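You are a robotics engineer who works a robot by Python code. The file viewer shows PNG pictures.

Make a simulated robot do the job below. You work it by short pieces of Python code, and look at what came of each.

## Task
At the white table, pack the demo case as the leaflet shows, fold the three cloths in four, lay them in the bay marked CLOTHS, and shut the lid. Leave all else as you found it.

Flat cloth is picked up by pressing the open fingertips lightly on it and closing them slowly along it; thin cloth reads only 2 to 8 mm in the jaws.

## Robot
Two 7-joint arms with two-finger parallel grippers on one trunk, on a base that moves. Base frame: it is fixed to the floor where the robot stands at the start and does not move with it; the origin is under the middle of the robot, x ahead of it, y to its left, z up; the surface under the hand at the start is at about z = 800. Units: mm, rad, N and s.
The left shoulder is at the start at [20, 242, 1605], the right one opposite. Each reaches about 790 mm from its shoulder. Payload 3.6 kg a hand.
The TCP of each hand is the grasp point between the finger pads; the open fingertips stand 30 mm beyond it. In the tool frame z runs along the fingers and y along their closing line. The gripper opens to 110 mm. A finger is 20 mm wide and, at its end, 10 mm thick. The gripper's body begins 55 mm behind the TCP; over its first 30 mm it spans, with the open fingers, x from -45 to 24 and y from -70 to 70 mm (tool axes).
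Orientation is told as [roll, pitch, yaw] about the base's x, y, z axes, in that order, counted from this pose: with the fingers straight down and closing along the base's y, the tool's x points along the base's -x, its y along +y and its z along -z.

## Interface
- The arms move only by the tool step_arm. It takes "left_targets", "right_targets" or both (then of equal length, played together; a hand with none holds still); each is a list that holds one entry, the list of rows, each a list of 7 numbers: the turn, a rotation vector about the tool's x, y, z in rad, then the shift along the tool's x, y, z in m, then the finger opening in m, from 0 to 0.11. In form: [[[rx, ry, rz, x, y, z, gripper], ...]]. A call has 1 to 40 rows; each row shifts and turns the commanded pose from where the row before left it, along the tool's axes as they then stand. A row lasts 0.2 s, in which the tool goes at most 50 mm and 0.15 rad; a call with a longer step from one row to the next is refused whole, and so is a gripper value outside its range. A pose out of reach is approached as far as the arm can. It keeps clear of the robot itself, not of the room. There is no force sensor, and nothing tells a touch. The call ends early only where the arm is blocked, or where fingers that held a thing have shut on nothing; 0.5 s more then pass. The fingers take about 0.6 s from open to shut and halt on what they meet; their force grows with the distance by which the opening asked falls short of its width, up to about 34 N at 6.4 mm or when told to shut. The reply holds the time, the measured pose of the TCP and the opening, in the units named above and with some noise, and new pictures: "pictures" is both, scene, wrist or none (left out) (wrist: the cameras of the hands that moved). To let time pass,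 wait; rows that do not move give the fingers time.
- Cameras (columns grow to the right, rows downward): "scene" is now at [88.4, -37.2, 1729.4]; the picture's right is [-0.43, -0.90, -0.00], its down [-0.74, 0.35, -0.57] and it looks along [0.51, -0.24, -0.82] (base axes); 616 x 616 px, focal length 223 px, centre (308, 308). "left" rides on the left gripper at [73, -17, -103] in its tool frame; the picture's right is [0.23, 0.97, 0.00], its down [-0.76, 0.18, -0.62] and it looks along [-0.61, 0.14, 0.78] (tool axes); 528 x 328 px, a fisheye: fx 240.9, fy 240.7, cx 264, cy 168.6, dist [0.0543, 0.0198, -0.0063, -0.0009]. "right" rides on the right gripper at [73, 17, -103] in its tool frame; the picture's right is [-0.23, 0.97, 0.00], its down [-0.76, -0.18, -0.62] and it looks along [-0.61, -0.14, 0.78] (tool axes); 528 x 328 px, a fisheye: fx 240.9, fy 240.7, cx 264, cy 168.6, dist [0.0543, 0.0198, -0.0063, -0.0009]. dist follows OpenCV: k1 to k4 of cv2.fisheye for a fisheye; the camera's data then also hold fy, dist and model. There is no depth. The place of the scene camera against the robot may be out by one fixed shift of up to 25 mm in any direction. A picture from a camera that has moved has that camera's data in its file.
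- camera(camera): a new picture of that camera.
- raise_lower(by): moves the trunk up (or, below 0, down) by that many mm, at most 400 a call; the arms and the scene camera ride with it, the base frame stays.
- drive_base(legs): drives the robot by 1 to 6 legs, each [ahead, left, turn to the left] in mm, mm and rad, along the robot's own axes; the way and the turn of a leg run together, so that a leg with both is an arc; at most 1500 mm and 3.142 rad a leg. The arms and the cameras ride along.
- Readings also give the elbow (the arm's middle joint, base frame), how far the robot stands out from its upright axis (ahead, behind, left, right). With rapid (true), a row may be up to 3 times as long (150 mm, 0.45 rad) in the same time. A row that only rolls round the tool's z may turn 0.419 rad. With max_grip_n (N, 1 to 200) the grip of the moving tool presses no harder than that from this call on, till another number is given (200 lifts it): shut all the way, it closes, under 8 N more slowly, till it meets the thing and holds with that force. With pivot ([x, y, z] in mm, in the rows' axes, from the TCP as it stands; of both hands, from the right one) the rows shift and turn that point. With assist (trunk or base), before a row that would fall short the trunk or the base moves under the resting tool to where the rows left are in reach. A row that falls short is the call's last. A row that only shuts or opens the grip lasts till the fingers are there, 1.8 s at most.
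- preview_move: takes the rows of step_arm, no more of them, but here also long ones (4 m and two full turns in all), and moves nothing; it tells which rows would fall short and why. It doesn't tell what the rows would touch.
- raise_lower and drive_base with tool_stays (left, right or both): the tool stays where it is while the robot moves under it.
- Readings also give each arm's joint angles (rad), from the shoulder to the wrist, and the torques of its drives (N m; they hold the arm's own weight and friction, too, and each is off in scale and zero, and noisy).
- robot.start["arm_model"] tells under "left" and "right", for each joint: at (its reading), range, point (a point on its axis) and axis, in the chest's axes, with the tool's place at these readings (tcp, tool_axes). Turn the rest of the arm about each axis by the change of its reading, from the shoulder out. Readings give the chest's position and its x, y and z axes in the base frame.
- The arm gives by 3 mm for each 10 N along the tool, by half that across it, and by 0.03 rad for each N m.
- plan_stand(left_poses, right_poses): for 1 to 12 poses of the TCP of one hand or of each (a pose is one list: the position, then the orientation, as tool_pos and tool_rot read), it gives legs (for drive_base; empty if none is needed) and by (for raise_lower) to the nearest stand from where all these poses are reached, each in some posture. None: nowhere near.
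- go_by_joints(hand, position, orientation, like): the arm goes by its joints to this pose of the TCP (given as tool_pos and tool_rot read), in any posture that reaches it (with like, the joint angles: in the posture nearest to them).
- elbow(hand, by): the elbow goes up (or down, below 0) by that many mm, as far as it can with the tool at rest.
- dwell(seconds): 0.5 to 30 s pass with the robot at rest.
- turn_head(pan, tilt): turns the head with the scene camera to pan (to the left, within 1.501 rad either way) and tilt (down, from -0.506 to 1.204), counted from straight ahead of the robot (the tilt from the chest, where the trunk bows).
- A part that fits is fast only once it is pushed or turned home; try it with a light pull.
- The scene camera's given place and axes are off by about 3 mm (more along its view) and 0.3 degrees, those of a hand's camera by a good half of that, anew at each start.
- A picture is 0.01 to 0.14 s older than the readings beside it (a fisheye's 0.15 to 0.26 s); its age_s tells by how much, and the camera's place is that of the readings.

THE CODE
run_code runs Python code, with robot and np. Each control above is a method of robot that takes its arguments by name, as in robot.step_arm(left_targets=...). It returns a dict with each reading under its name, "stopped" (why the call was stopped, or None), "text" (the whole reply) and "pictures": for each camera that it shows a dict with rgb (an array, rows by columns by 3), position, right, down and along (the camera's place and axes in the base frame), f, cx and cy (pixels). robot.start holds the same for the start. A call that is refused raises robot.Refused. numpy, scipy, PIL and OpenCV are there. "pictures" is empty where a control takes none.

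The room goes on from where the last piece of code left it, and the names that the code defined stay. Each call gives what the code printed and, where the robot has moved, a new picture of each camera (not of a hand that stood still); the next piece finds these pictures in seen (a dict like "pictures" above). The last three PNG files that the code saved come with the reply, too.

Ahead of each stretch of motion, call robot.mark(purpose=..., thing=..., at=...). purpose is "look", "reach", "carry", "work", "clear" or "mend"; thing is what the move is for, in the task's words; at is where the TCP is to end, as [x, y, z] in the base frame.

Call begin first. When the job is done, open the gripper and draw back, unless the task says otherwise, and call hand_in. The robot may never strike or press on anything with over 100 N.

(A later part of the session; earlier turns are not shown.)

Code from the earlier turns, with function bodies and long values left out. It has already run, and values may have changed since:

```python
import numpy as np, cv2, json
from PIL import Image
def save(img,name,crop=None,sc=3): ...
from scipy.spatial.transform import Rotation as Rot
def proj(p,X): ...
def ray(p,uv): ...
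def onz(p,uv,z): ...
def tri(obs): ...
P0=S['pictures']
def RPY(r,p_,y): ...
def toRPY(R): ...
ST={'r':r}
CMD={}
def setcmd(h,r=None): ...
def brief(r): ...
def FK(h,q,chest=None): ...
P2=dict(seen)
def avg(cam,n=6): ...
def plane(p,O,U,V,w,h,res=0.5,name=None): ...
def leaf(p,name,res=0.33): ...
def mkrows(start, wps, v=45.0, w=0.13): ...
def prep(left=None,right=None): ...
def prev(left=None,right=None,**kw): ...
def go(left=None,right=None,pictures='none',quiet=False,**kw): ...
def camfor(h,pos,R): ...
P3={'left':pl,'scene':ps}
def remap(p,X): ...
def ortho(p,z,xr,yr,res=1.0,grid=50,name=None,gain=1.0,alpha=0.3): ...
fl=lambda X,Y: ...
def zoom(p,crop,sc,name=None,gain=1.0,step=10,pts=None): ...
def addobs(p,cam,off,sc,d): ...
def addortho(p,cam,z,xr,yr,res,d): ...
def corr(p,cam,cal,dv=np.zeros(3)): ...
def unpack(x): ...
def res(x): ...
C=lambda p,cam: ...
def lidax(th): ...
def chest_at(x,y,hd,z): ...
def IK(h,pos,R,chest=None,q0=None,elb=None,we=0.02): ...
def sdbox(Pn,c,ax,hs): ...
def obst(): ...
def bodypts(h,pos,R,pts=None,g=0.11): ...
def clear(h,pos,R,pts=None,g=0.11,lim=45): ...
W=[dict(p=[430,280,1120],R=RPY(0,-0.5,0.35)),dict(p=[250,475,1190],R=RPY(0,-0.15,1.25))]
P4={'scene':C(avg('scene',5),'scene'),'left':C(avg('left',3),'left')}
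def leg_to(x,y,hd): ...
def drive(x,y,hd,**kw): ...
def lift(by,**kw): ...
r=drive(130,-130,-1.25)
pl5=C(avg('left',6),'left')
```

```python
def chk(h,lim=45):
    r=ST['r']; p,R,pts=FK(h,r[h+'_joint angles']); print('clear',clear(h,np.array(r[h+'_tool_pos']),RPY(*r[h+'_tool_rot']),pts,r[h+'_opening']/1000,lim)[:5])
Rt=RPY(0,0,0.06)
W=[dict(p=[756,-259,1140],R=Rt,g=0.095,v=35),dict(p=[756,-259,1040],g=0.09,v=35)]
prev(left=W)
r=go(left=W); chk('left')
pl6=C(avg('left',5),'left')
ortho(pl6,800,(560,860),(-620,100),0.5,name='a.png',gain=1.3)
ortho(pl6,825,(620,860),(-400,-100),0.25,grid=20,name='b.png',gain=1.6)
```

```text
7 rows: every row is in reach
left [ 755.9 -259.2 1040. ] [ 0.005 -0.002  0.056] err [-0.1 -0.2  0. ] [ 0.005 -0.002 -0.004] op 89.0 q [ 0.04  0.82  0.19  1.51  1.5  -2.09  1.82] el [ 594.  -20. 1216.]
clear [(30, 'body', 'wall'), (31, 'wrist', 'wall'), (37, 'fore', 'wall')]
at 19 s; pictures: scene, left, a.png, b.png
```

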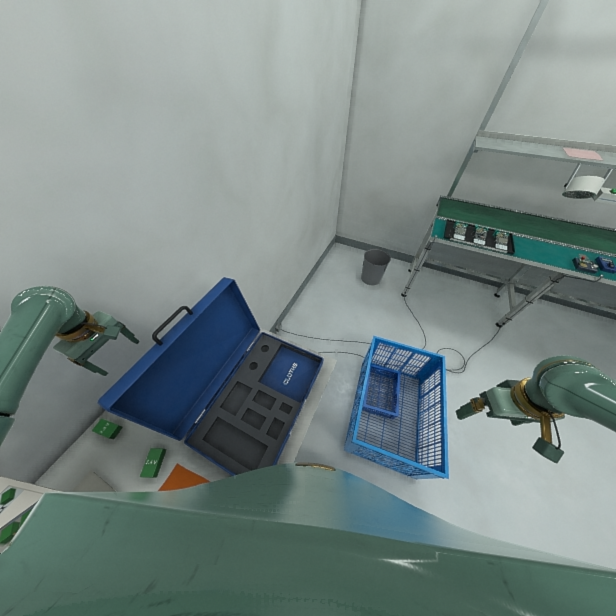

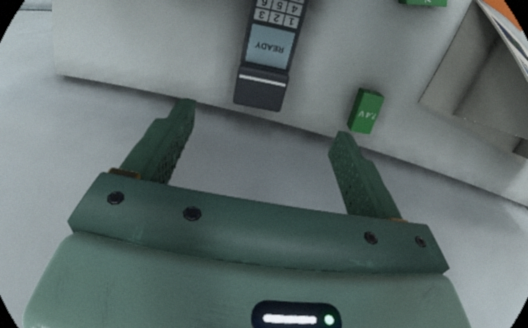

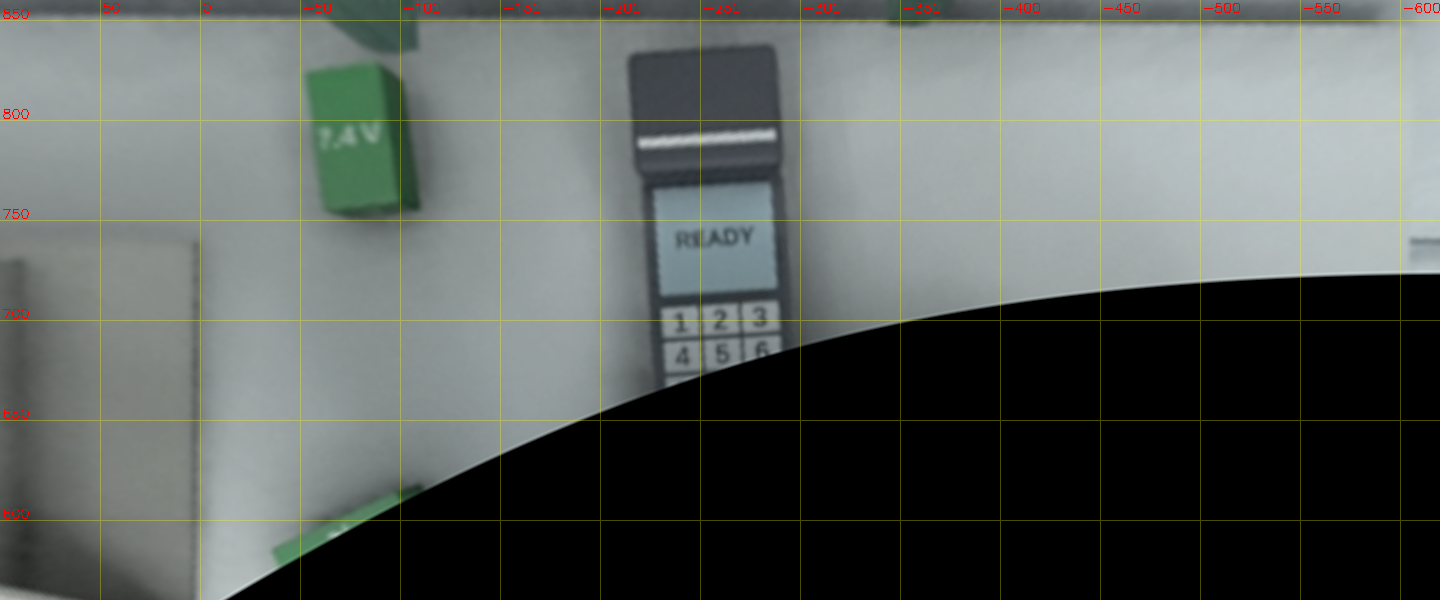

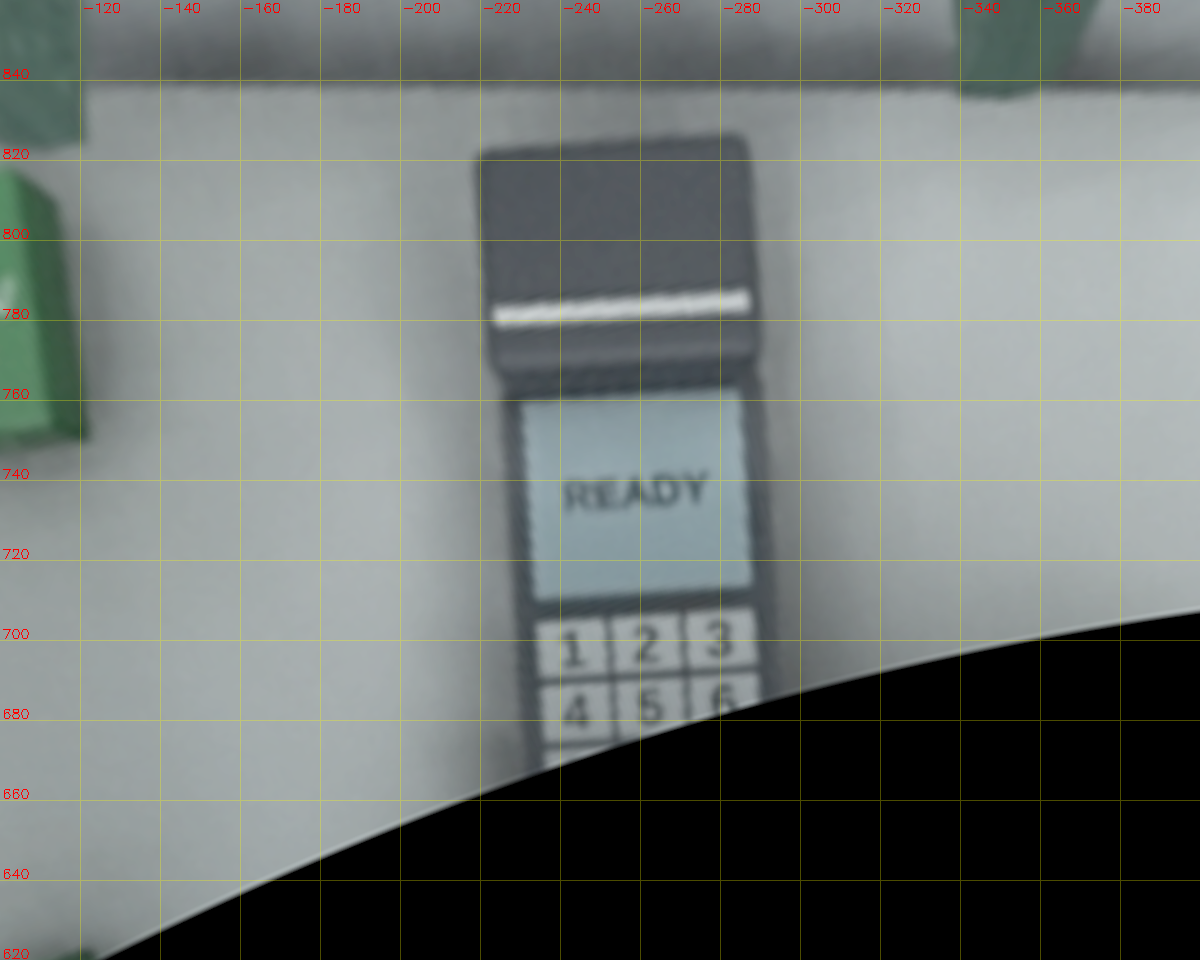

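```python
def fingerlines(h,r=None,g=None):
    r=r or ST['r']; pos=np.array(r[h+'_tool_pos']);R=RPY(*r[h+'_tool_rot']); g=r[h+'_opening'] if g is None else g
    L=[]
    for s in (-1,1):
        L.append(pos+np.array([[10,s*g/2,-20],[10,s*g/2,30],[-10,s*g/2,30],[-10,s*g/2,-20]])@R.T)
        L.append(pos+np.array([[10,s*g/2,30],[10,s*(g/2+10),30]])@R.T)
    return L
raw=avg('left',5)
a=zoom(raw,(130,80,400,200),5,None,1.8,pts=fingerlines('left')); b=zoom(C(raw,'left'),(130,80,400,200),5,None,1.8,pts=fingerlines('left'))
Image.fromarray(np.vstack([a,b])).save('a.png')
r=ST['r']
for dz in (0,-100):
  for up in (0,100,170):
    ch=(np.array(r['chest position'])+[0,0,dz],np.array(r['chest axes']).T)
    q,e,pts=IK('left',CMD['left'][0],Rt,ch,elb=np.array(r['left_elbow'])+[0,0,up*2],we=0.003) if up else IK('left',CMD['left'][0],Rt,ch)
    print(dz,up,pts[3].round())
    for pos in np.linspace([756,-259,1040],[738,-259,843],6):
        q,e,pts=IK('left',pos,Rt,ch,q0=q)
    print('   ',q.round(2),round(e,1),pts[3].round(),clear('left',pos,Rt,pts,0.09))
```

```text
0 0 [ 594.  -20. 1216.]
    [ 0.23  0.57 -0.02  0.81  1.01 -1.34  1.25] 0.0 [ 553.  -88. 1175.] [(-20, 'fore', 'lid'), (13, 'fing', 'table'), (33, 'cam', 'lid')]
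0 100 [ 676.  -34. 1393.]
    [ 0.78  0.9  -1.81  0.81  2.05 -0.7   1.28] 0.0 [ 628. -125. 1265.] [(13, 'fing', 'table'), (33, 'cam', 'lid'), (34, 'fore', 'lid')]
0 170 [ 679.  -59. 1424.]
    [ 0.94  0.86 -2.19  0.81  2.36 -0.58  1.15] 0.0 [ 629. -148. 1277.] [(13, 'fing', 'table'), (33, 'cam', 'lid'), (36, 'fore', 'lid')]
-100 0 [ 638.    2. 1187.]
    [ 0.05  0.73  0.04  1.31  1.26 -1.72  1.61] 0.0 [ 574.  -28. 1095.] [(-7, 'fore', 'lid'), (13, 'fing', 'table'), (33, 'cam', 'lid')]
-100 100 [6.720e+02 1.000e+00 1.326e+03]
    [ 1.42  1.1  -2.48  1.31  2.03 -0.62  1.53] 0.0 [ 671. -117. 1276.] [(13, 'fing', 'table'), (33, 'cam', 'lid')]
-100 170 [6.720e+02 1.000e+00 1.326e+03]
    [ 1.42  1.1  -2.48  1.31  2.03 -0.62  1.53] 0.0 [ 671. -117. 1276.] [(13, 'fing', 'table'), (33, 'cam', 'lid')]
at 19 s; pictures: a.png
```

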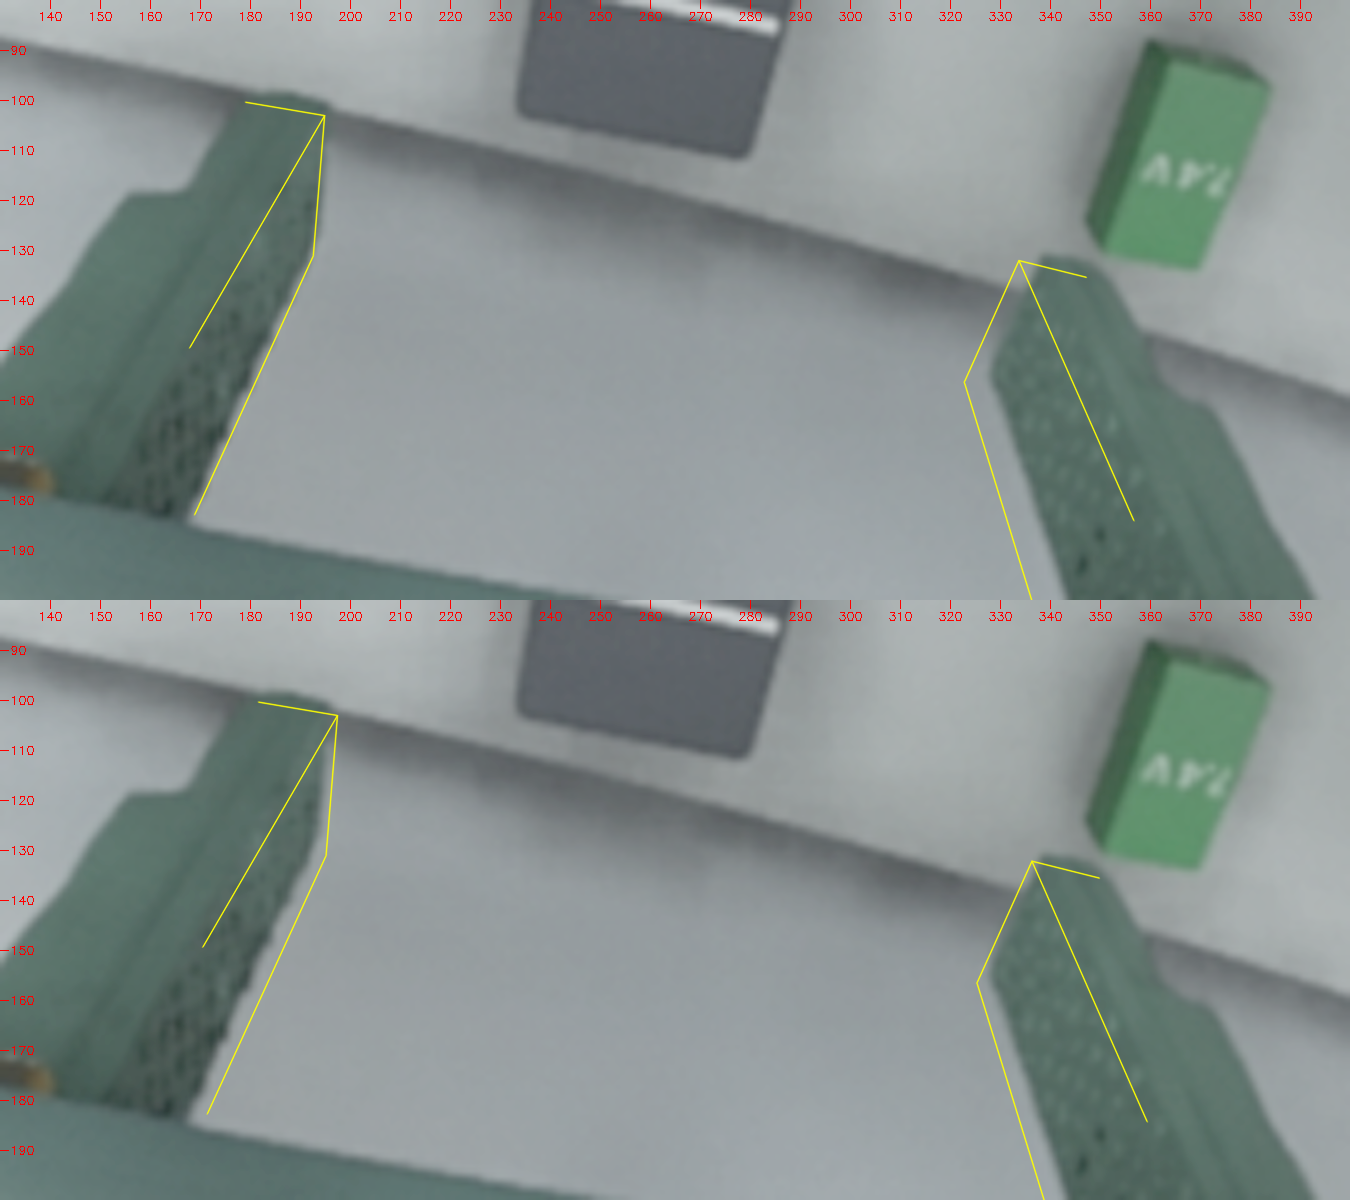

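```python
r=robot.elbow(hand='left',by=160); ST['r']=r; brief(r); chk('left')
if r['left_elbow'][2]>1320:
    r=lift(-100); chk('left')
    pl7=C(avg('left',5),'left')
    ortho(pl7,825,(640,860),(-400,-120),0.25,grid=20,name='b.png',gain=1.6)
```

```text
left [ 756.6 -258.9 1039.8] [-0.002  0.003  0.065] op 89.0 q [ 0.74  1.4  -1.22  1.5   1.81 -1.26  1.75] el [ 671.  -21. 1371.]
right [-143.6 -520.1 1024.3] [ 0.007  0.004 -1.234] op 109.9 q [ 0.07  1.28 -0.61  2.04  1.47 -1.48  1.09] el [-357. -355. 1321.]
stopped: None t 20.8
clear [(29, 'body', 'wall'), (30, 'wrist', 'wall'), (36, 'fore', 'wall')]
[400.0, 310.0, 610.0, 610.0] chest [135.2, -139.7, 1325.8] [0.3357, -0.9405, -0.0518]
left [ 756.4 -259.3  940.8] [-0.003  0.002  0.063] op 89.0 q [ 0.49  1.42 -0.92  1.55  1.78 -1.28  1.76] el [ 672.  -18. 1268.]
right [-143.7 -519.7  925.2] [ 0.005  0.002 -1.234] op 109.9 q [ 0.18  1.36 -0.76  2.08  1.44 -1.38  1.11] el [-358. -371. 1242.]
stopped: None t 22.6
clear [(29, 'body', 'wall'), (30, 'wrist', 'wall'), (34, 'cam', 'lid'), (36, 'fore', 'wall')]
at 23 s; pictures: scene, right, left, b.png
```

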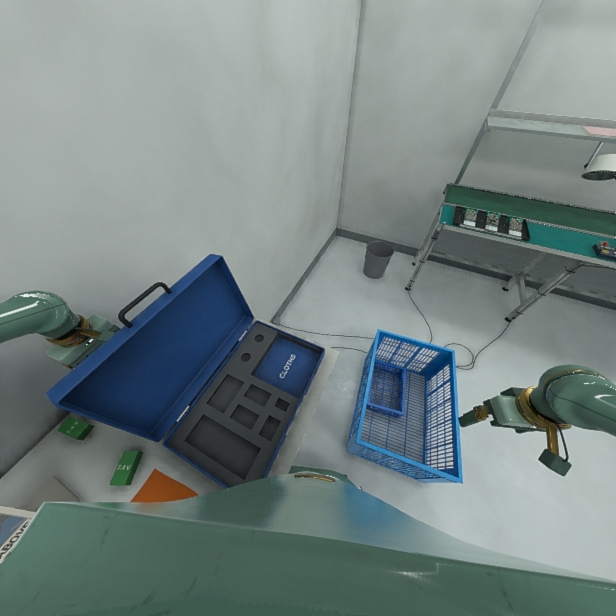

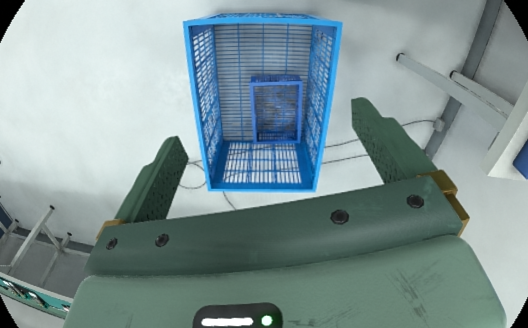

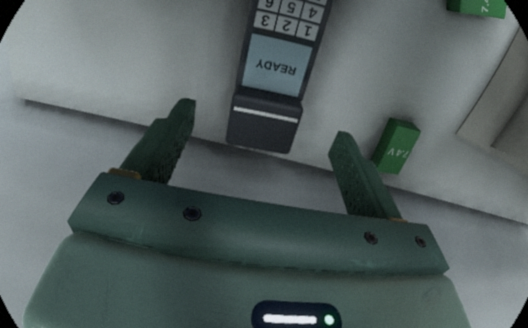

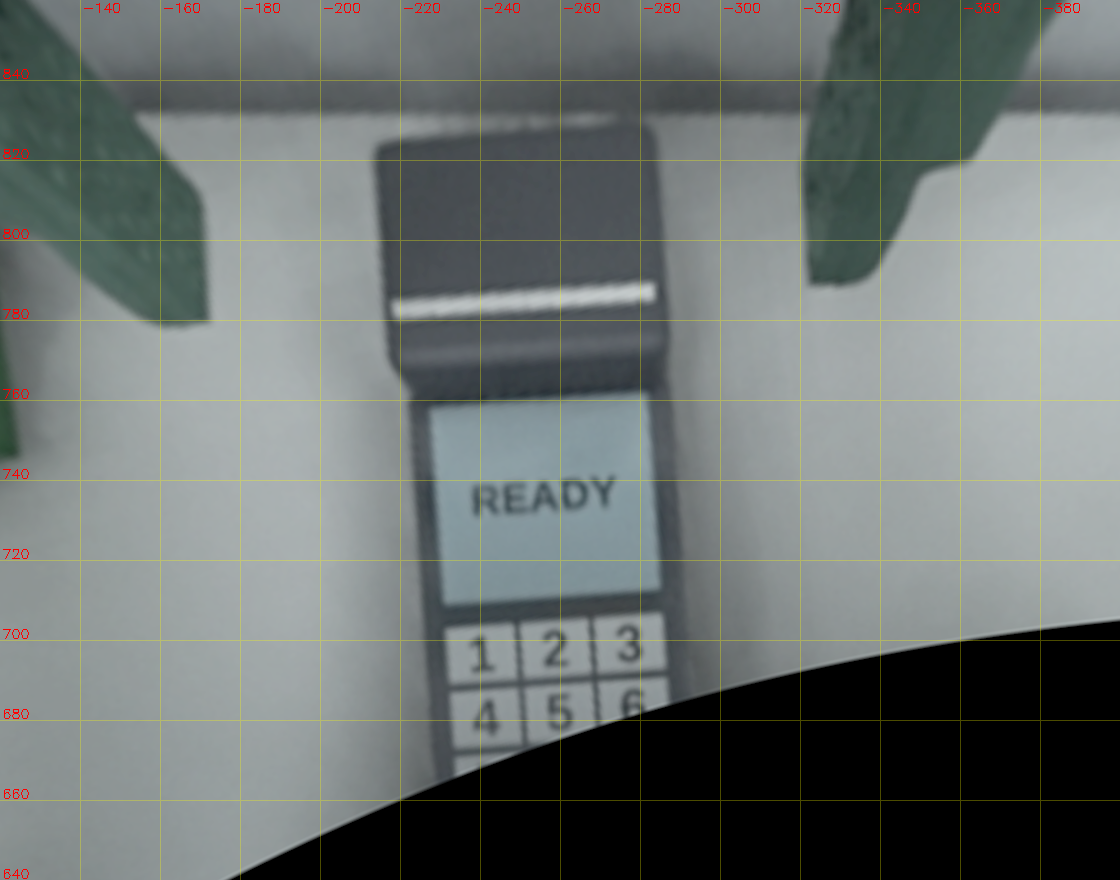

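```python
Rt=RPY(0,0,0.062)
r=go(left=[dict(p=[739,-256,875],R=Rt,v=35,g=0.089)]); chk('left')
```

```text
left [ 738.8 -255.4  874.4] [ 0.003 -0.005  0.061] err [-0.2  0.6 -0.6] [ 0.003 -0.005 -0.001] op 89.0 q [ 0.42  1.3  -0.96  1.47  1.64 -1.16  1.75] el [ 664.  -30. 1230.]
clear [(28, 'cam', 'lid'), (44, 'fing', 'table')]
at 23 s; pictures: scene, left
```

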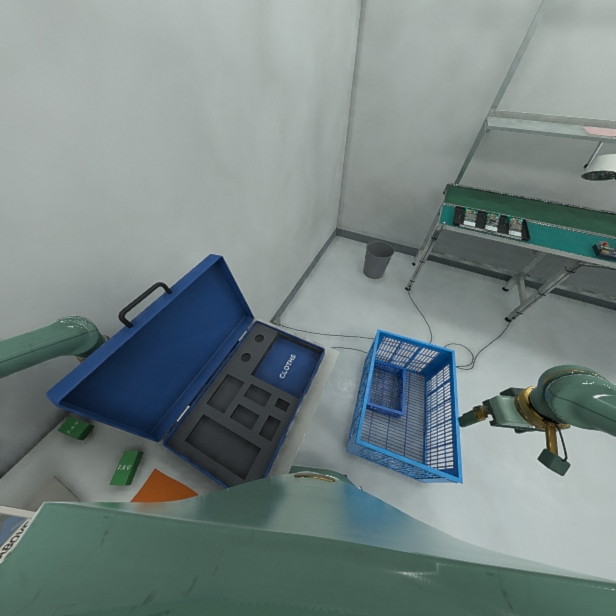

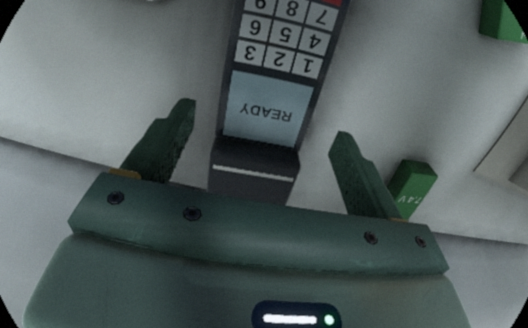

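```python
pl8=C(avg('left',8),'left')
ortho(pl8,825,(620,860),(-450,-120),0.25,grid=20,name='b.png',gain=1.6)
zoom(pl8,(60,0,260,80),6,'a.png',1.5)
print(onz(pl8,(150,1),800),onz(pl8,(150,1),830),pl8['position'])
```

```text
[ 682.62365781 -355.40301516  800.        ] [ 679.82801326 -342.06209343  830.        ] [ 666.15777428 -276.82719501  976.69503296]
at 23 s; pictures: b.png, a.png
```

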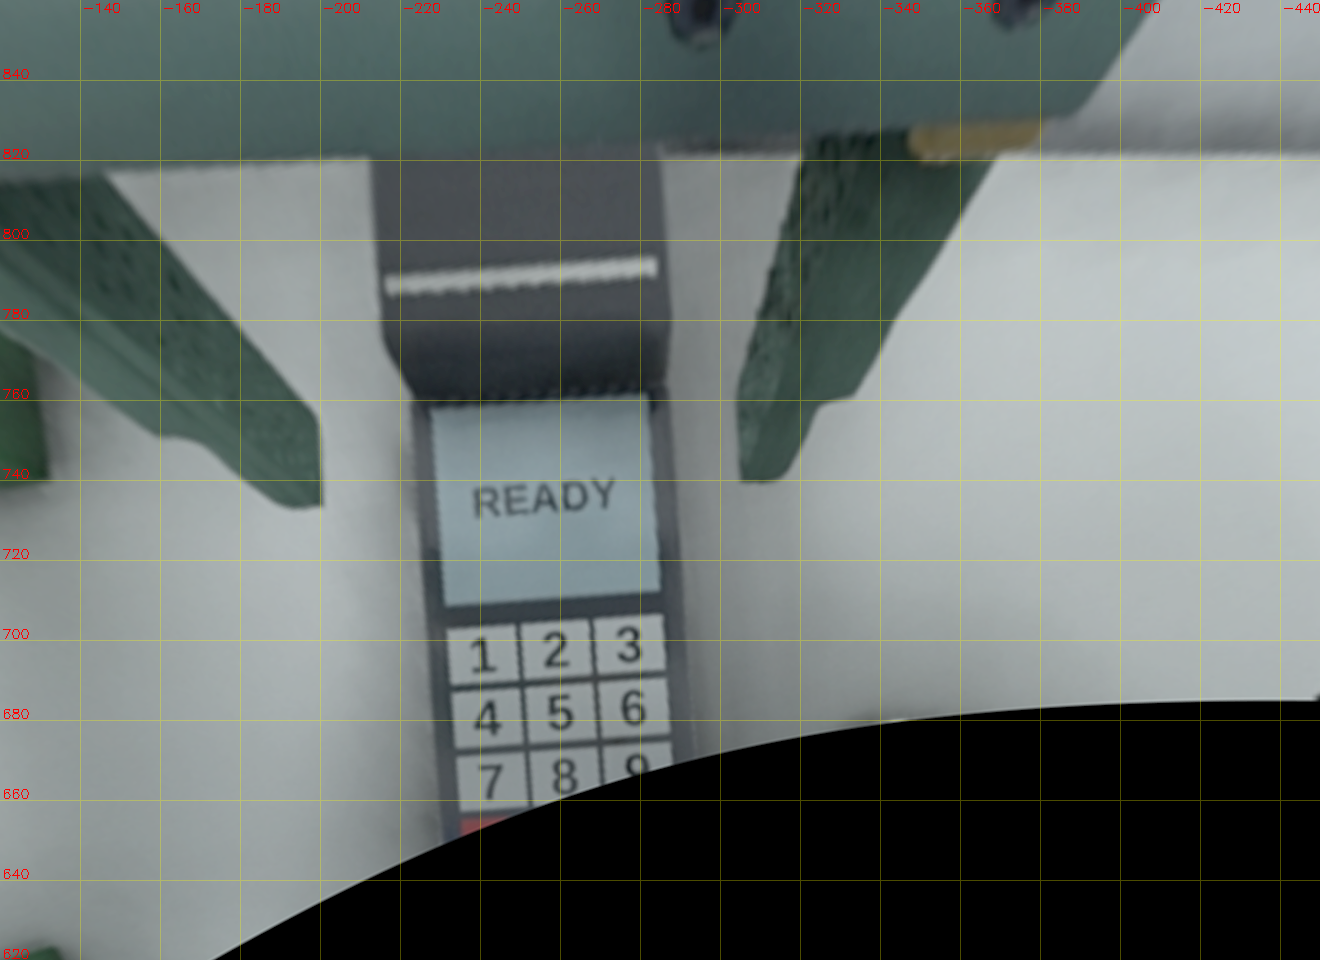

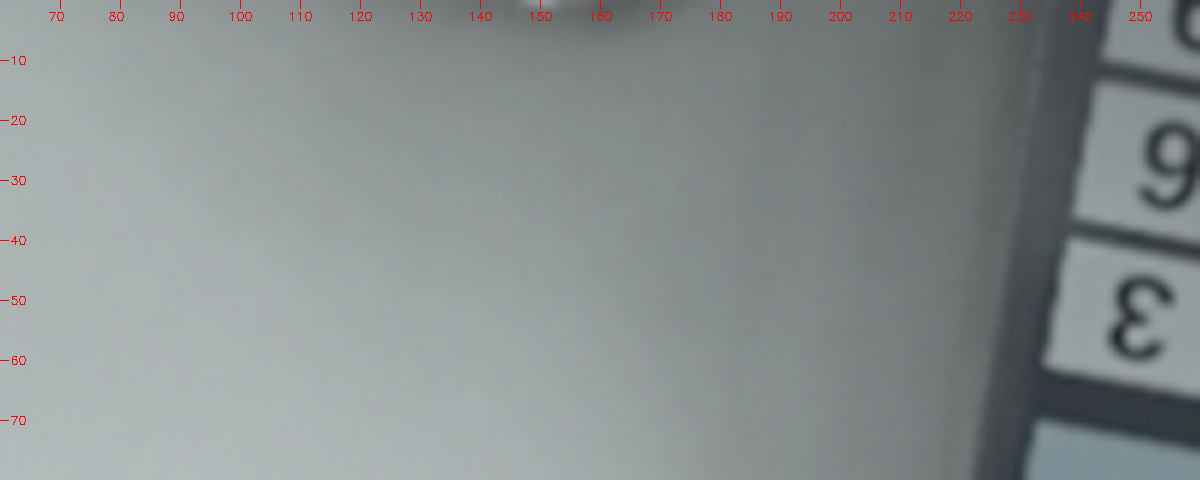

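```python
r=go(left=[dict(p=[738,-256.2,843],v=20)]); chk('left',30)
r=go(left=[dict(g=0.0,n=1),dict(n=1)],max_grip_n=28)
pg=C(avg('left',4),'left'); rg=ST['r']
robot.mark(purpose="carry",thing="card terminal",at=[412,-224,857])
if 55<r['left_opening']<70:
    r=lift(100); chk('left')
    pl9=C(avg('left',4),'left')
    zoom(pg,(150,0,400,220),3,'a.png',1.5); zoom(pl9,(150,0,400,220),3,'b.png',1.5)
```

```text
left [ 738.3 -256.   842.3] [ 0.003 -0.002  0.059] err [ 0.3  0.2 -0.7] [ 0.003 -0.002 -0.003] op 89.0 q [ 0.41  1.21 -0.97  1.36  1.61 -1.11  1.7 ] el [ 657.  -40. 1207.]
clear [(12, 'fing', 'table')]
left [ 737.9 -255.1  841.9] [ 0.003 -0.002  0.059] err [-0.1  1.1 -1.1] [ 0.003 -0.002 -0.003] op 65.8 q [ 0.41  1.22 -0.97  1.36  1.6  -1.11  1.7 ] el [ 657.  -39. 1207.]
[390.0, 310.0, 600.0, 610.0] chest [131.3, -128.6, 1425.5] [0.3361, -0.9416, -0.0178]
left [ 738.5 -256.2  942.3] [ 0.003 -0.002  0.059] op 65.8 q [ 0.32  1.15 -0.83  1.32  1.58 -1.2   1.69] el [ 646.  -32. 1291.]
right [-143.1 -520.  1023.4] [ 0.005  0.003 -1.234] op 109.9 q [ 0.25  1.33 -0.84  2.04  1.46 -1.39  1.1 ] el [-357. -367. 1337.]
stopped: None t 27.6
clear [(16, 'cam', 'lid')]
at 28 s; pictures: scene, right, left, a.png, b.png
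```

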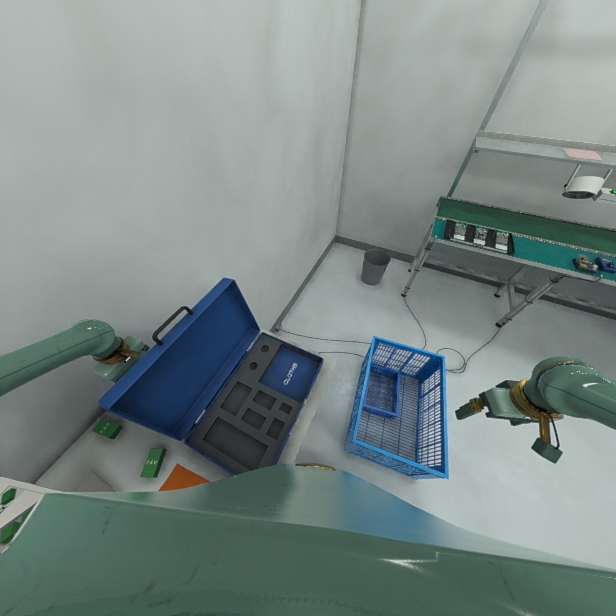

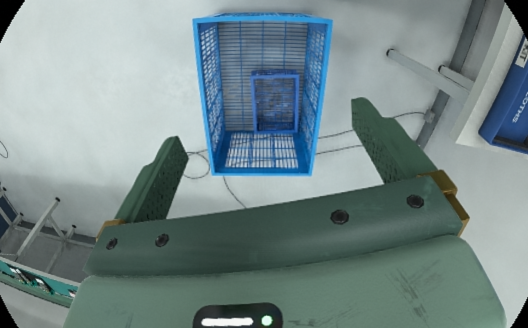

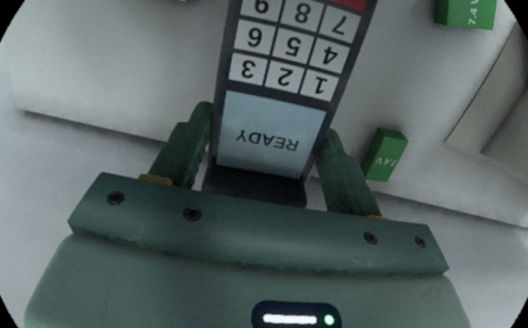

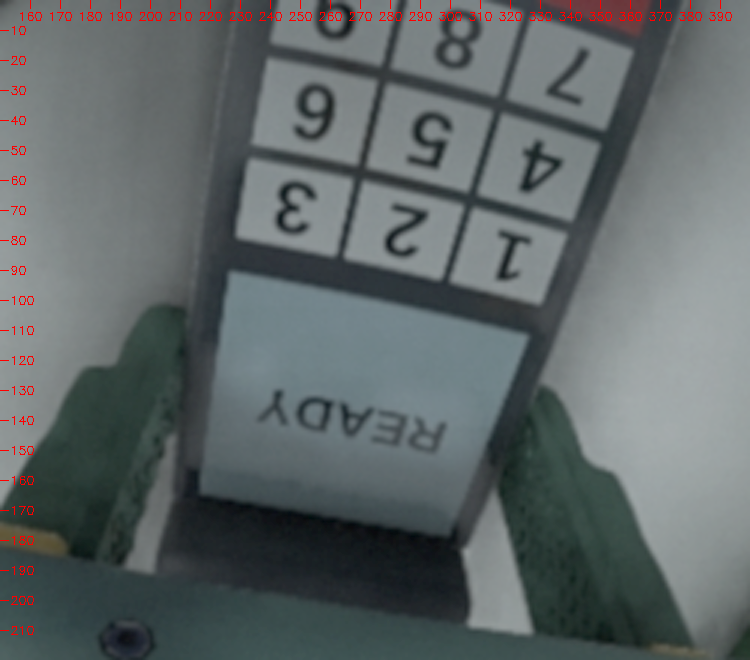

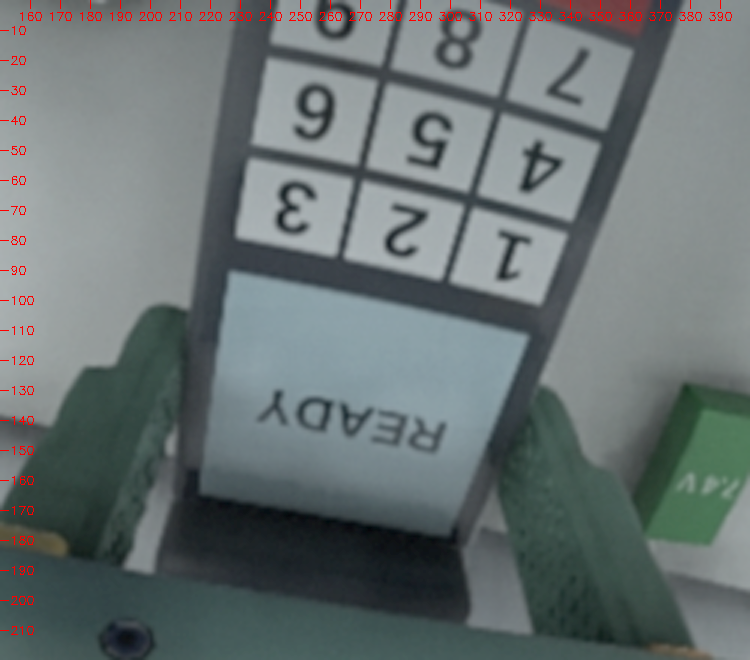

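```python
R00=RPY(0,0,0)
W=[dict(p=[740,-150,945],v=40),dict(p=[735,-85,985],R=R00),dict(p=[700,-70,1020]),dict(p=[570,-70,1020]),dict(p=[470,-75,970]),dict(p=[425,-140,930]),dict(p=[413,-222,890],v=35)]
prev(left=W)
def simpath(h,W,extra=None,g=0.066,lim=40):
    rows,ps=mkrows(CMD[h],W); q=np.array(ST['r'][h+'_joint angles'])
    for p_,R_,g_ in ps:
        q,e,pts=IK(h,p_,R_,q0=q); c=clear(h,p_,R_,pts,g,lim)
        if extra is not None:
            Pn=p_+extra@R_.T
            for o,(cc,ax,hs) in obst().items():
                d=sdbox(Pn,cc,ax,hs).min()
                if d<lim: c.append((round(d),'load',o))
        print(p_.round(),round(e,1),q.round(1),pts[3].round(),sorted(c)[:3])
ex=np.array([[x,y,z] for x in np.linspace(-79,100,8) for y in (-33,33) for z in (42,2)])
simpath('left',W,ex)
```

```text
18 rows: every row is in reach
[ 739. -221.  943.] 0.0 [ 0.2  1.2 -0.8  1.4  1.6 -1.1  1.7] [ 653.  -10. 1311.] [(15, 'load', 'wall'), (16, 'cam', 'lid'), (37, 'load', 'lid')]
[ 740. -185.  944.] 0.0 [ 0.1  1.3 -0.9  1.4  1.6 -1.   1.6] [ 657.    7. 1334.] [(15, 'load', 'wall'), (17, 'cam', 'lid'), (37, 'load', 'lid')]
[ 740. -150.  945.] 0.0 [ 0.   1.4 -0.9  1.5  1.6 -0.8  1.6] [ 660.   18. 1356.] [(14, 'load', 'wall'), (17, 'cam', 'lid')]
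[ 738. -118.  965.] 0.0 [-0.   1.6 -0.9  1.6  1.7 -0.7  1.5] [ 665.   24. 1397.] [(16, 'cam', 'lid'), (18, 'load', 'wall'), (34, 'load', 'lid')]
[735. -85. 985.] 0.0 [-0.1  1.7 -1.   1.7  1.8 -0.5  1.4] [ 666.   25. 1434.] [(21, 'load', 'wall'), (25, 'body', 'leaf'), (38, 'cam', 'lid')]
[ 718.  -78. 1002.] 0.0 [-0.1  1.8 -1.1  1.8  1.7 -0.5  1.5] [ 665.   23. 1459.] [(18, 'body', 'leaf'), (36, 'fing', 'leaf'), (38, 'load', 'wall')]
[ 700.  -70. 1020.] 0.0 [-0.1  1.8 -1.1  1.9  1.6 -0.4  1.6] [ 662.   21. 1482.] [(22, 'body', 'leaf'), (30, 'fing', 'leaf')]
[ 657.  -70. 1020.] 0.0 [ 0.   1.8 -1.2  2.1  1.2 -0.5  2. ] [ 659.   30. 1482.] [(19, 'body', 'leaf'), (19, 'body', 'lid'), (31, 'fing', 'leaf')]
[ 613.  -70. 1020.] 0.0 [ 0.1  1.8 -1.3  2.2  0.9 -0.6  2.3] [ 658.   37. 1475.] [(17, 'body', 'lid'), (36, 'body', 'leaf'), (36, 'fing', 'lid')]
[ 570.  -70. 1020.] 0.0 [ 0.2  1.8 -1.4  2.3  0.7 -0.7  2.5] [ 659.   40. 1463.] [(17, 'body', 'lid'), (36, 'fing', 'lid')]
[ 537.  -72. 1003.] 0.0 [ 0.2  1.7 -1.5  2.3  0.6 -0.8  2.7] [ 662.   37. 1431.] [(15, 'body', 'lid')]
[503. -73. 987.] 0.0 [ 0.1  1.6 -1.5  2.4  0.5 -1.   2.8] [ 662.   33. 1394.] [(28, 'body', 'lid')]
[470. -75. 970.] 0.0 [ 0.1  1.4 -1.5  2.4  0.5 -1.1  3. ] [ 656.   29. 1356.] []
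[ 448. -108.  950.] 0.0 [ 0.2  1.3 -1.5  2.3  0.6 -1.2  3. ] [ 647.   14. 1311.] [(28, 'load', 'lid')]
[ 425. -140.  930.] 0.0 [ 0.2  1.1 -1.5  2.2  0.7 -1.3  3. ] [ 632.   -5. 1271.] []
[ 421. -167.  917.] 0.0 [ 0.3  1.1 -1.4  2.1  0.8 -1.3  2.9] [ 624.  -21. 1253.] [(37, 'load', 'case')]
[ 417. -195.  903.] 0.0 [ 0.3  1.  -1.4  2.1  0.8 -1.4  2.9] [ 614.  -39. 1236.] [(23, 'load', 'case'), (35, 'fing', 'case')]
[ 413. -222.  890.] 0.0 [ 0.3  0.9 -1.4  2.   0.9 -1.4  2.9] [ 604.  -57. 1222.] [(10, 'load', 'case'), (22, 'fing', 'case')]
at 28 s; pictures: scene
```

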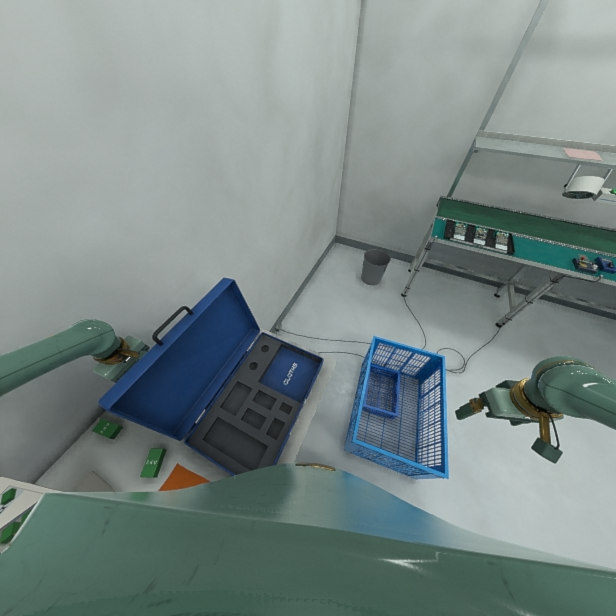

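```python
W=[dict(p=[740,-150,945],v=40),dict(p=[735,-85,1000],R=R00),dict(p=[700,-74,1045]),dict(p=[600,-72,1045])]
r=go(left=W); chk('left')
```

```text
left [ 600.   -71.4 1045.8] [0.    0.003 0.004] err [0.  0.6 0.8] [-0.     0.003  0.004] op 65.8 q [ 0.06  1.9  -1.28  2.29  0.88 -0.56  2.36] el [ 653.   32. 1502.]
clear [(17, 'body', 'lid'), (35, 'fing', 'lid')]
at 30 s; pictures: scene, left
```

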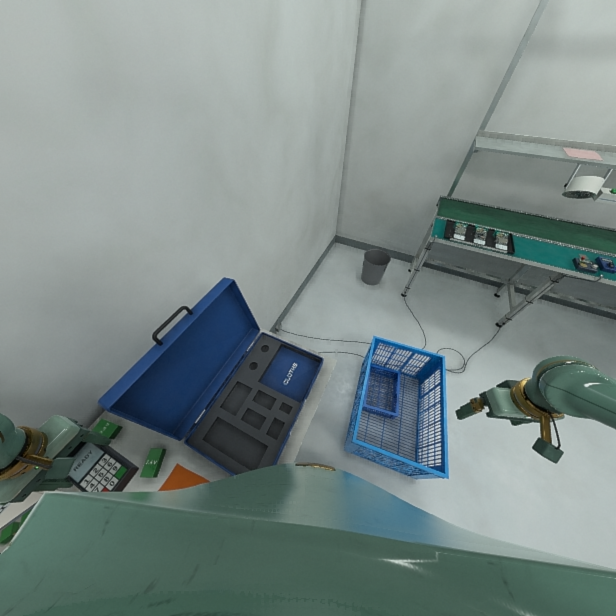

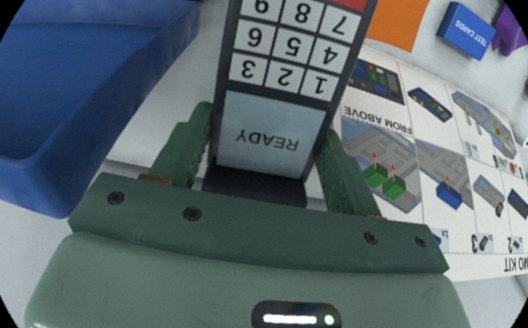

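```python
W=[dict(p=[530,-70,1025]),dict(p=[460,-75,970]),dict(p=[415,-130,915]),dict(p=[405,-150,900])]
prev(left=W)
r=go(left=W); chk('left')
pa=C(avg('left',6),'left')
ortho(pa,826,(280,560),(-420,-100),0.25,grid=20,name='b.png',gain=1.6)
```

```text
7 rows: every row is in reach
left [ 404.2 -149.7  901.1] [0.    0.002 0.   ] err [-0.8  0.3  1.1] [-0.     0.002 -0.   ] op 65.8 q [ 0.05  1.   -1.29  2.12  0.68 -1.36  2.9 ] el [ 604.    5. 1234.]
clear [(33, 'fing', 'case')]
at 32 s; pictures: scene, left, b.png
```

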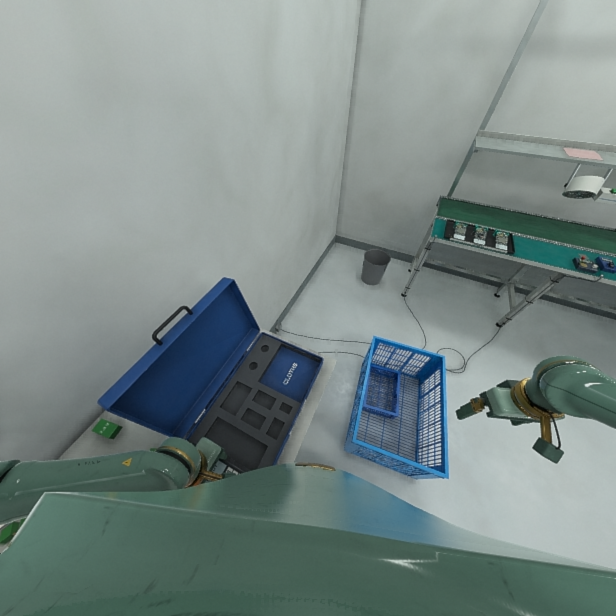

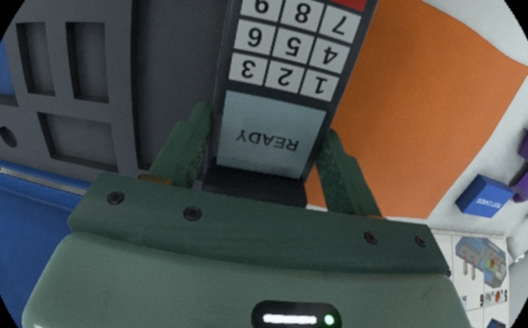

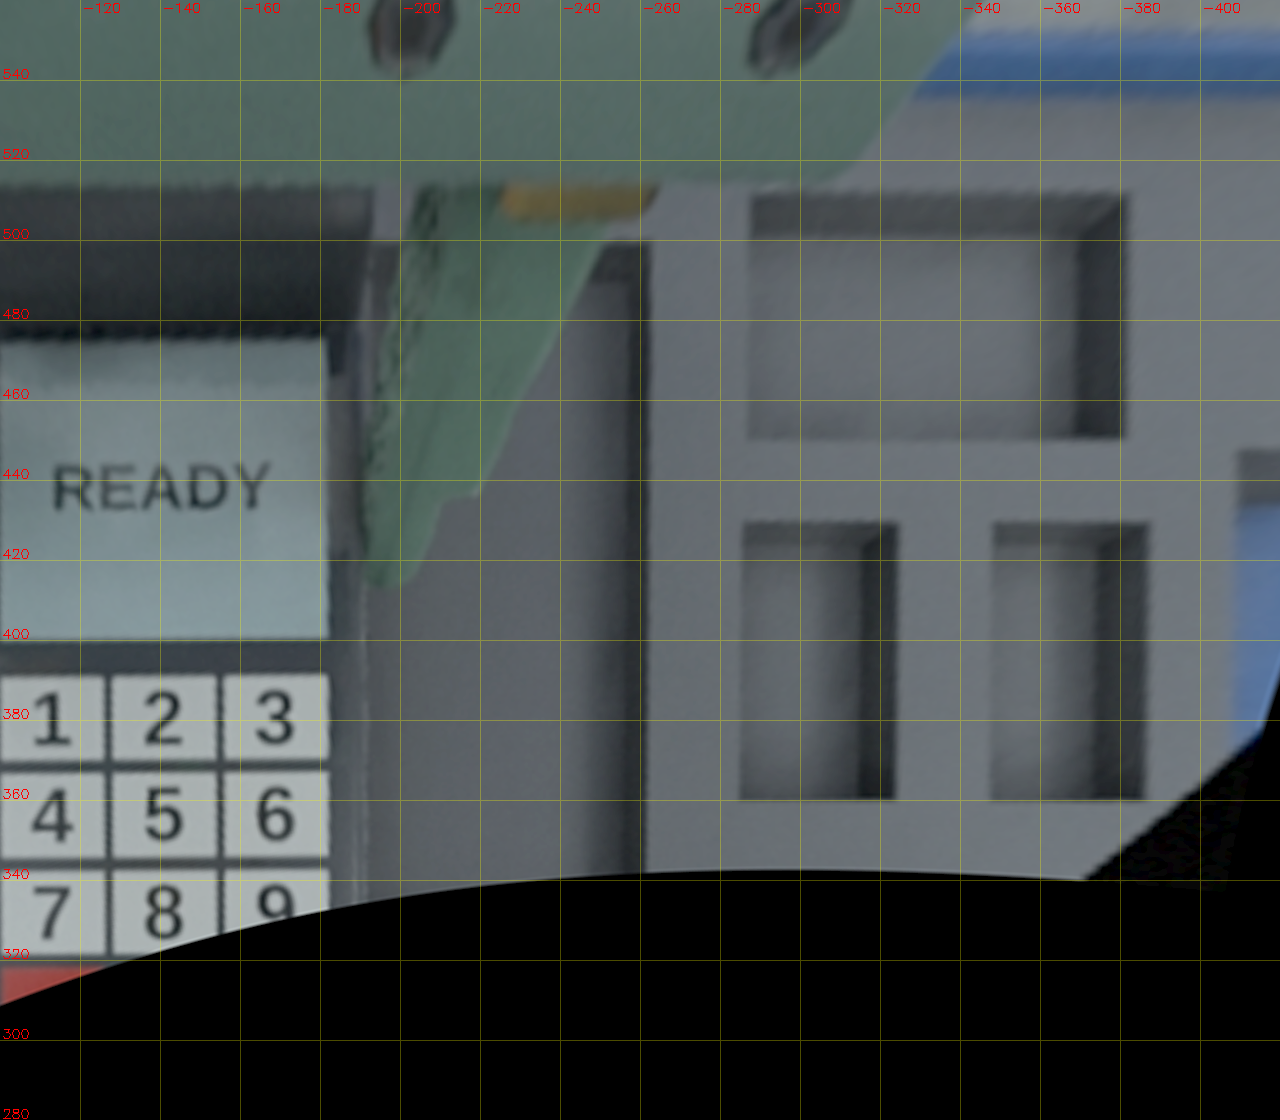

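```python
from scipy.optimize import minimize
from scipy.ndimage import map_coordinates, gaussian_filter
# case model from the right camera view (z=828.5)
q2=P2['right']
def o2(X,Y):
    return onz(q2,proj(q2,[570-Y*0.33,-130-X*0.33,824]),828.5)[:2]
raw=dict(t=(o2(175,770)+o2(389,219))/2,c=(o2(465,183)+o2(747,371))/2,g1=(o2(459,428)+o2(577,639))/2,g2=(o2(647,430)+o2(764,640))/2,w=(o2(458,705)+o2(612,817))/2,o=(o2(689,707)+o2(762,818))/2,r1=o2(951,244),r2=o2(1181,247),b=o2(829,379))
yaw0=np.arctan2(*(-(o2(465,183)-o2(1181,187+6))[::1])) 
print({k:v.round(1) for k,v in raw.items()})
a0=-0.008; Rz=np.array([[np.cos(a0),-np.sin(a0)],[np.sin(a0),np.cos(a0)]])
LOC={k:Rz.T@(v-raw['t']) for k,v in raw.items()}
SZ=dict(t=(180,70),c=(60,92),g1=(68,38),g2=(68,38),w=(36,50),o=(36,24))
print({k:v.round(1) for k,v in LOC.items()})
def case_edges(keys):
    Pn=[];N=[]
    for k in keys:
        c=LOC[k]
        if k in SZ:
            a,b=np.array(SZ[k])/2
            for s in (-1,1):
                for t in np.arange(-b+3,b-2,2.): Pn.append(c+[s*a,t]);N.append([s,0])
                for t in np.arange(-a+3,a-2,2.): Pn.append(c+[t,s*b]);N.append([0,s])
        elif k in('r1','r2'):
            for t in np.arange(0,6.28,0.15): n=np.array([np.cos(t),np.sin(t)]); Pn.append(c+15*n);N.append(n)
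    return np.array(Pn),np.array(N,float)
def place(x,Pn):
    c,s=np.cos(x[3]),np.sin(x[3]); return np.c_[x[0]+c*Pn[...,0]-s*Pn[...,1],x[1]+s*Pn[...,0]+c*Pn[...,1],np.full(len(Pn),x[2])]
def fitcase(p,x0,keys=('t','c','g1','g2','w','o','r1','r2'),fixz=False,d=1.0):
    G=np.log(gaussian_filter(p['rgb'].astype(float).mean(-1),0.5)+10); Pn,N=case_edges(keys)
    def I(X):
        uv=proj(p,X)-0.5; return map_coordinates(G,[uv[:,1],uv[:,0]],order=1,cval=np.nan)
    x=np.array(x0,float)
    for dd in (4*d,2*d,d):
        def f(v):
            xx=x+v*[1,1,0 if fixz else 1,0.01]; e=np.nan_to_num(I(place(xx,Pn+dd*N))-I(place(xx,Pn-dd*N))); return -np.sum(np.tanh(e/0.35))
        s=minimize(f,np.zeros(4),method='Nelder-Mead',options=dict(initial_simplex=np.vstack([np.zeros(4),np.eye(4)*dd]),xatol=0.02,fatol=1e-3)); x=x+s.x*[1,1,0 if fixz else 1,0.01]
    return x
def case_lines(x,keys=('t','c','g1','g2','w','o','r1','r2')):
    L=[]
    for k in keys:
        if k in SZ:
            a,b=np.array(SZ[k])/2; cs=np.array([[a,b],[a,-b],[-a,-b],[-a,b],[a,b]]); pts=np.vstack([np.linspace(cs[i],cs[i+1],8) for i in range(4)])
        else: t=np.linspace(0,6.283,30); pts=15*np.c_[np.cos(t),np.sin(t)]
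        L.append(place(x,LOC[k]+pts))
    return L
def pocket(x,k): return place(x,LOC[k][None])[0]
xc=fitcase(pa,[405,-224,830,0]); print('case',xc.round(3))
print('right P2',fitcase(q2,[404,-224,828,0]).round(3),'right P0',fitcase(P0['right'],[404,-224,828,0],d=1.5).round(3))
def vis(L,p): return [l for l in L if np.all(proj(p,l)>-500)]
zoom(pa,(0,0,260,200),5,'a.png',1.6,pts=vis(case_lines(xc),pa))
def boxlines(c,yaw,sx,sy,z0,z1):
    cs=np.array([[1,1],[1,-1],[-1,-1],[-1,1],[1,1]])*[sx/2,sy/2]; pts=np.vstack([np.linspace(cs[i],cs[i+1],6) for i in range(4)])
    L=[place([c[0],c[1],z,yaw],pts) for z in (z0,z1)]
    for k in cs[:4]: L.append(np.vstack([place([c[0],c[1],z,yaw],k[None]) for z in (z0,z1)]))
    return L
p3=C(P3['left'],'left')
a=ortho(p3,800,(600,860),(-340,-180),0.25,grid=20,gain=2); b=ortho(p3,825,(600,860),(-340,-180),0.25,grid=20,gain=2)
Image.fromarray(np.hstack([a,b])).save('b.png')
```

```text
{'t': array([ 403.9, -225.3]), 'c': array([ 474.6, -330.7]), 'g1': array([ 391.2, -302.1]), 'g2': array([ 390.7, -363. ]), 'w': array([ 317.3, -307.6]), 'o': array([ 316.8, -369.5]), 'r1': array([ 485.3, -442.8]), 'r2': array([ 484.3, -517.6]), 'b': array([ 441.4, -403.2])}
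{'t': array([0., 0.]), 'c': array([  71.5, -104.8]), 'g1': array([-12.1, -76.8]), 'g2': array([ -12.1, -137.8]), 'w': array([-86., -83.]), 'o': array([ -86. , -144.9]), 'r1': array([  83.2, -216.9]), 'r2': array([  82.8, -291.6]), 'b': array([  39. , -177.5])}
case [ 4.06872e+02 -2.26145e+02  8.28904e+02 -6.00000e-03]
right P2 [ 4.04498e+02 -2.24956e+02  8.27585e+02 -7.00000e-03] right P0 [ 4.04784e+02 -2.22360e+02  8.27795e+02 -6.00000e-03]
at 32 s; pictures: a.png, b.png
```

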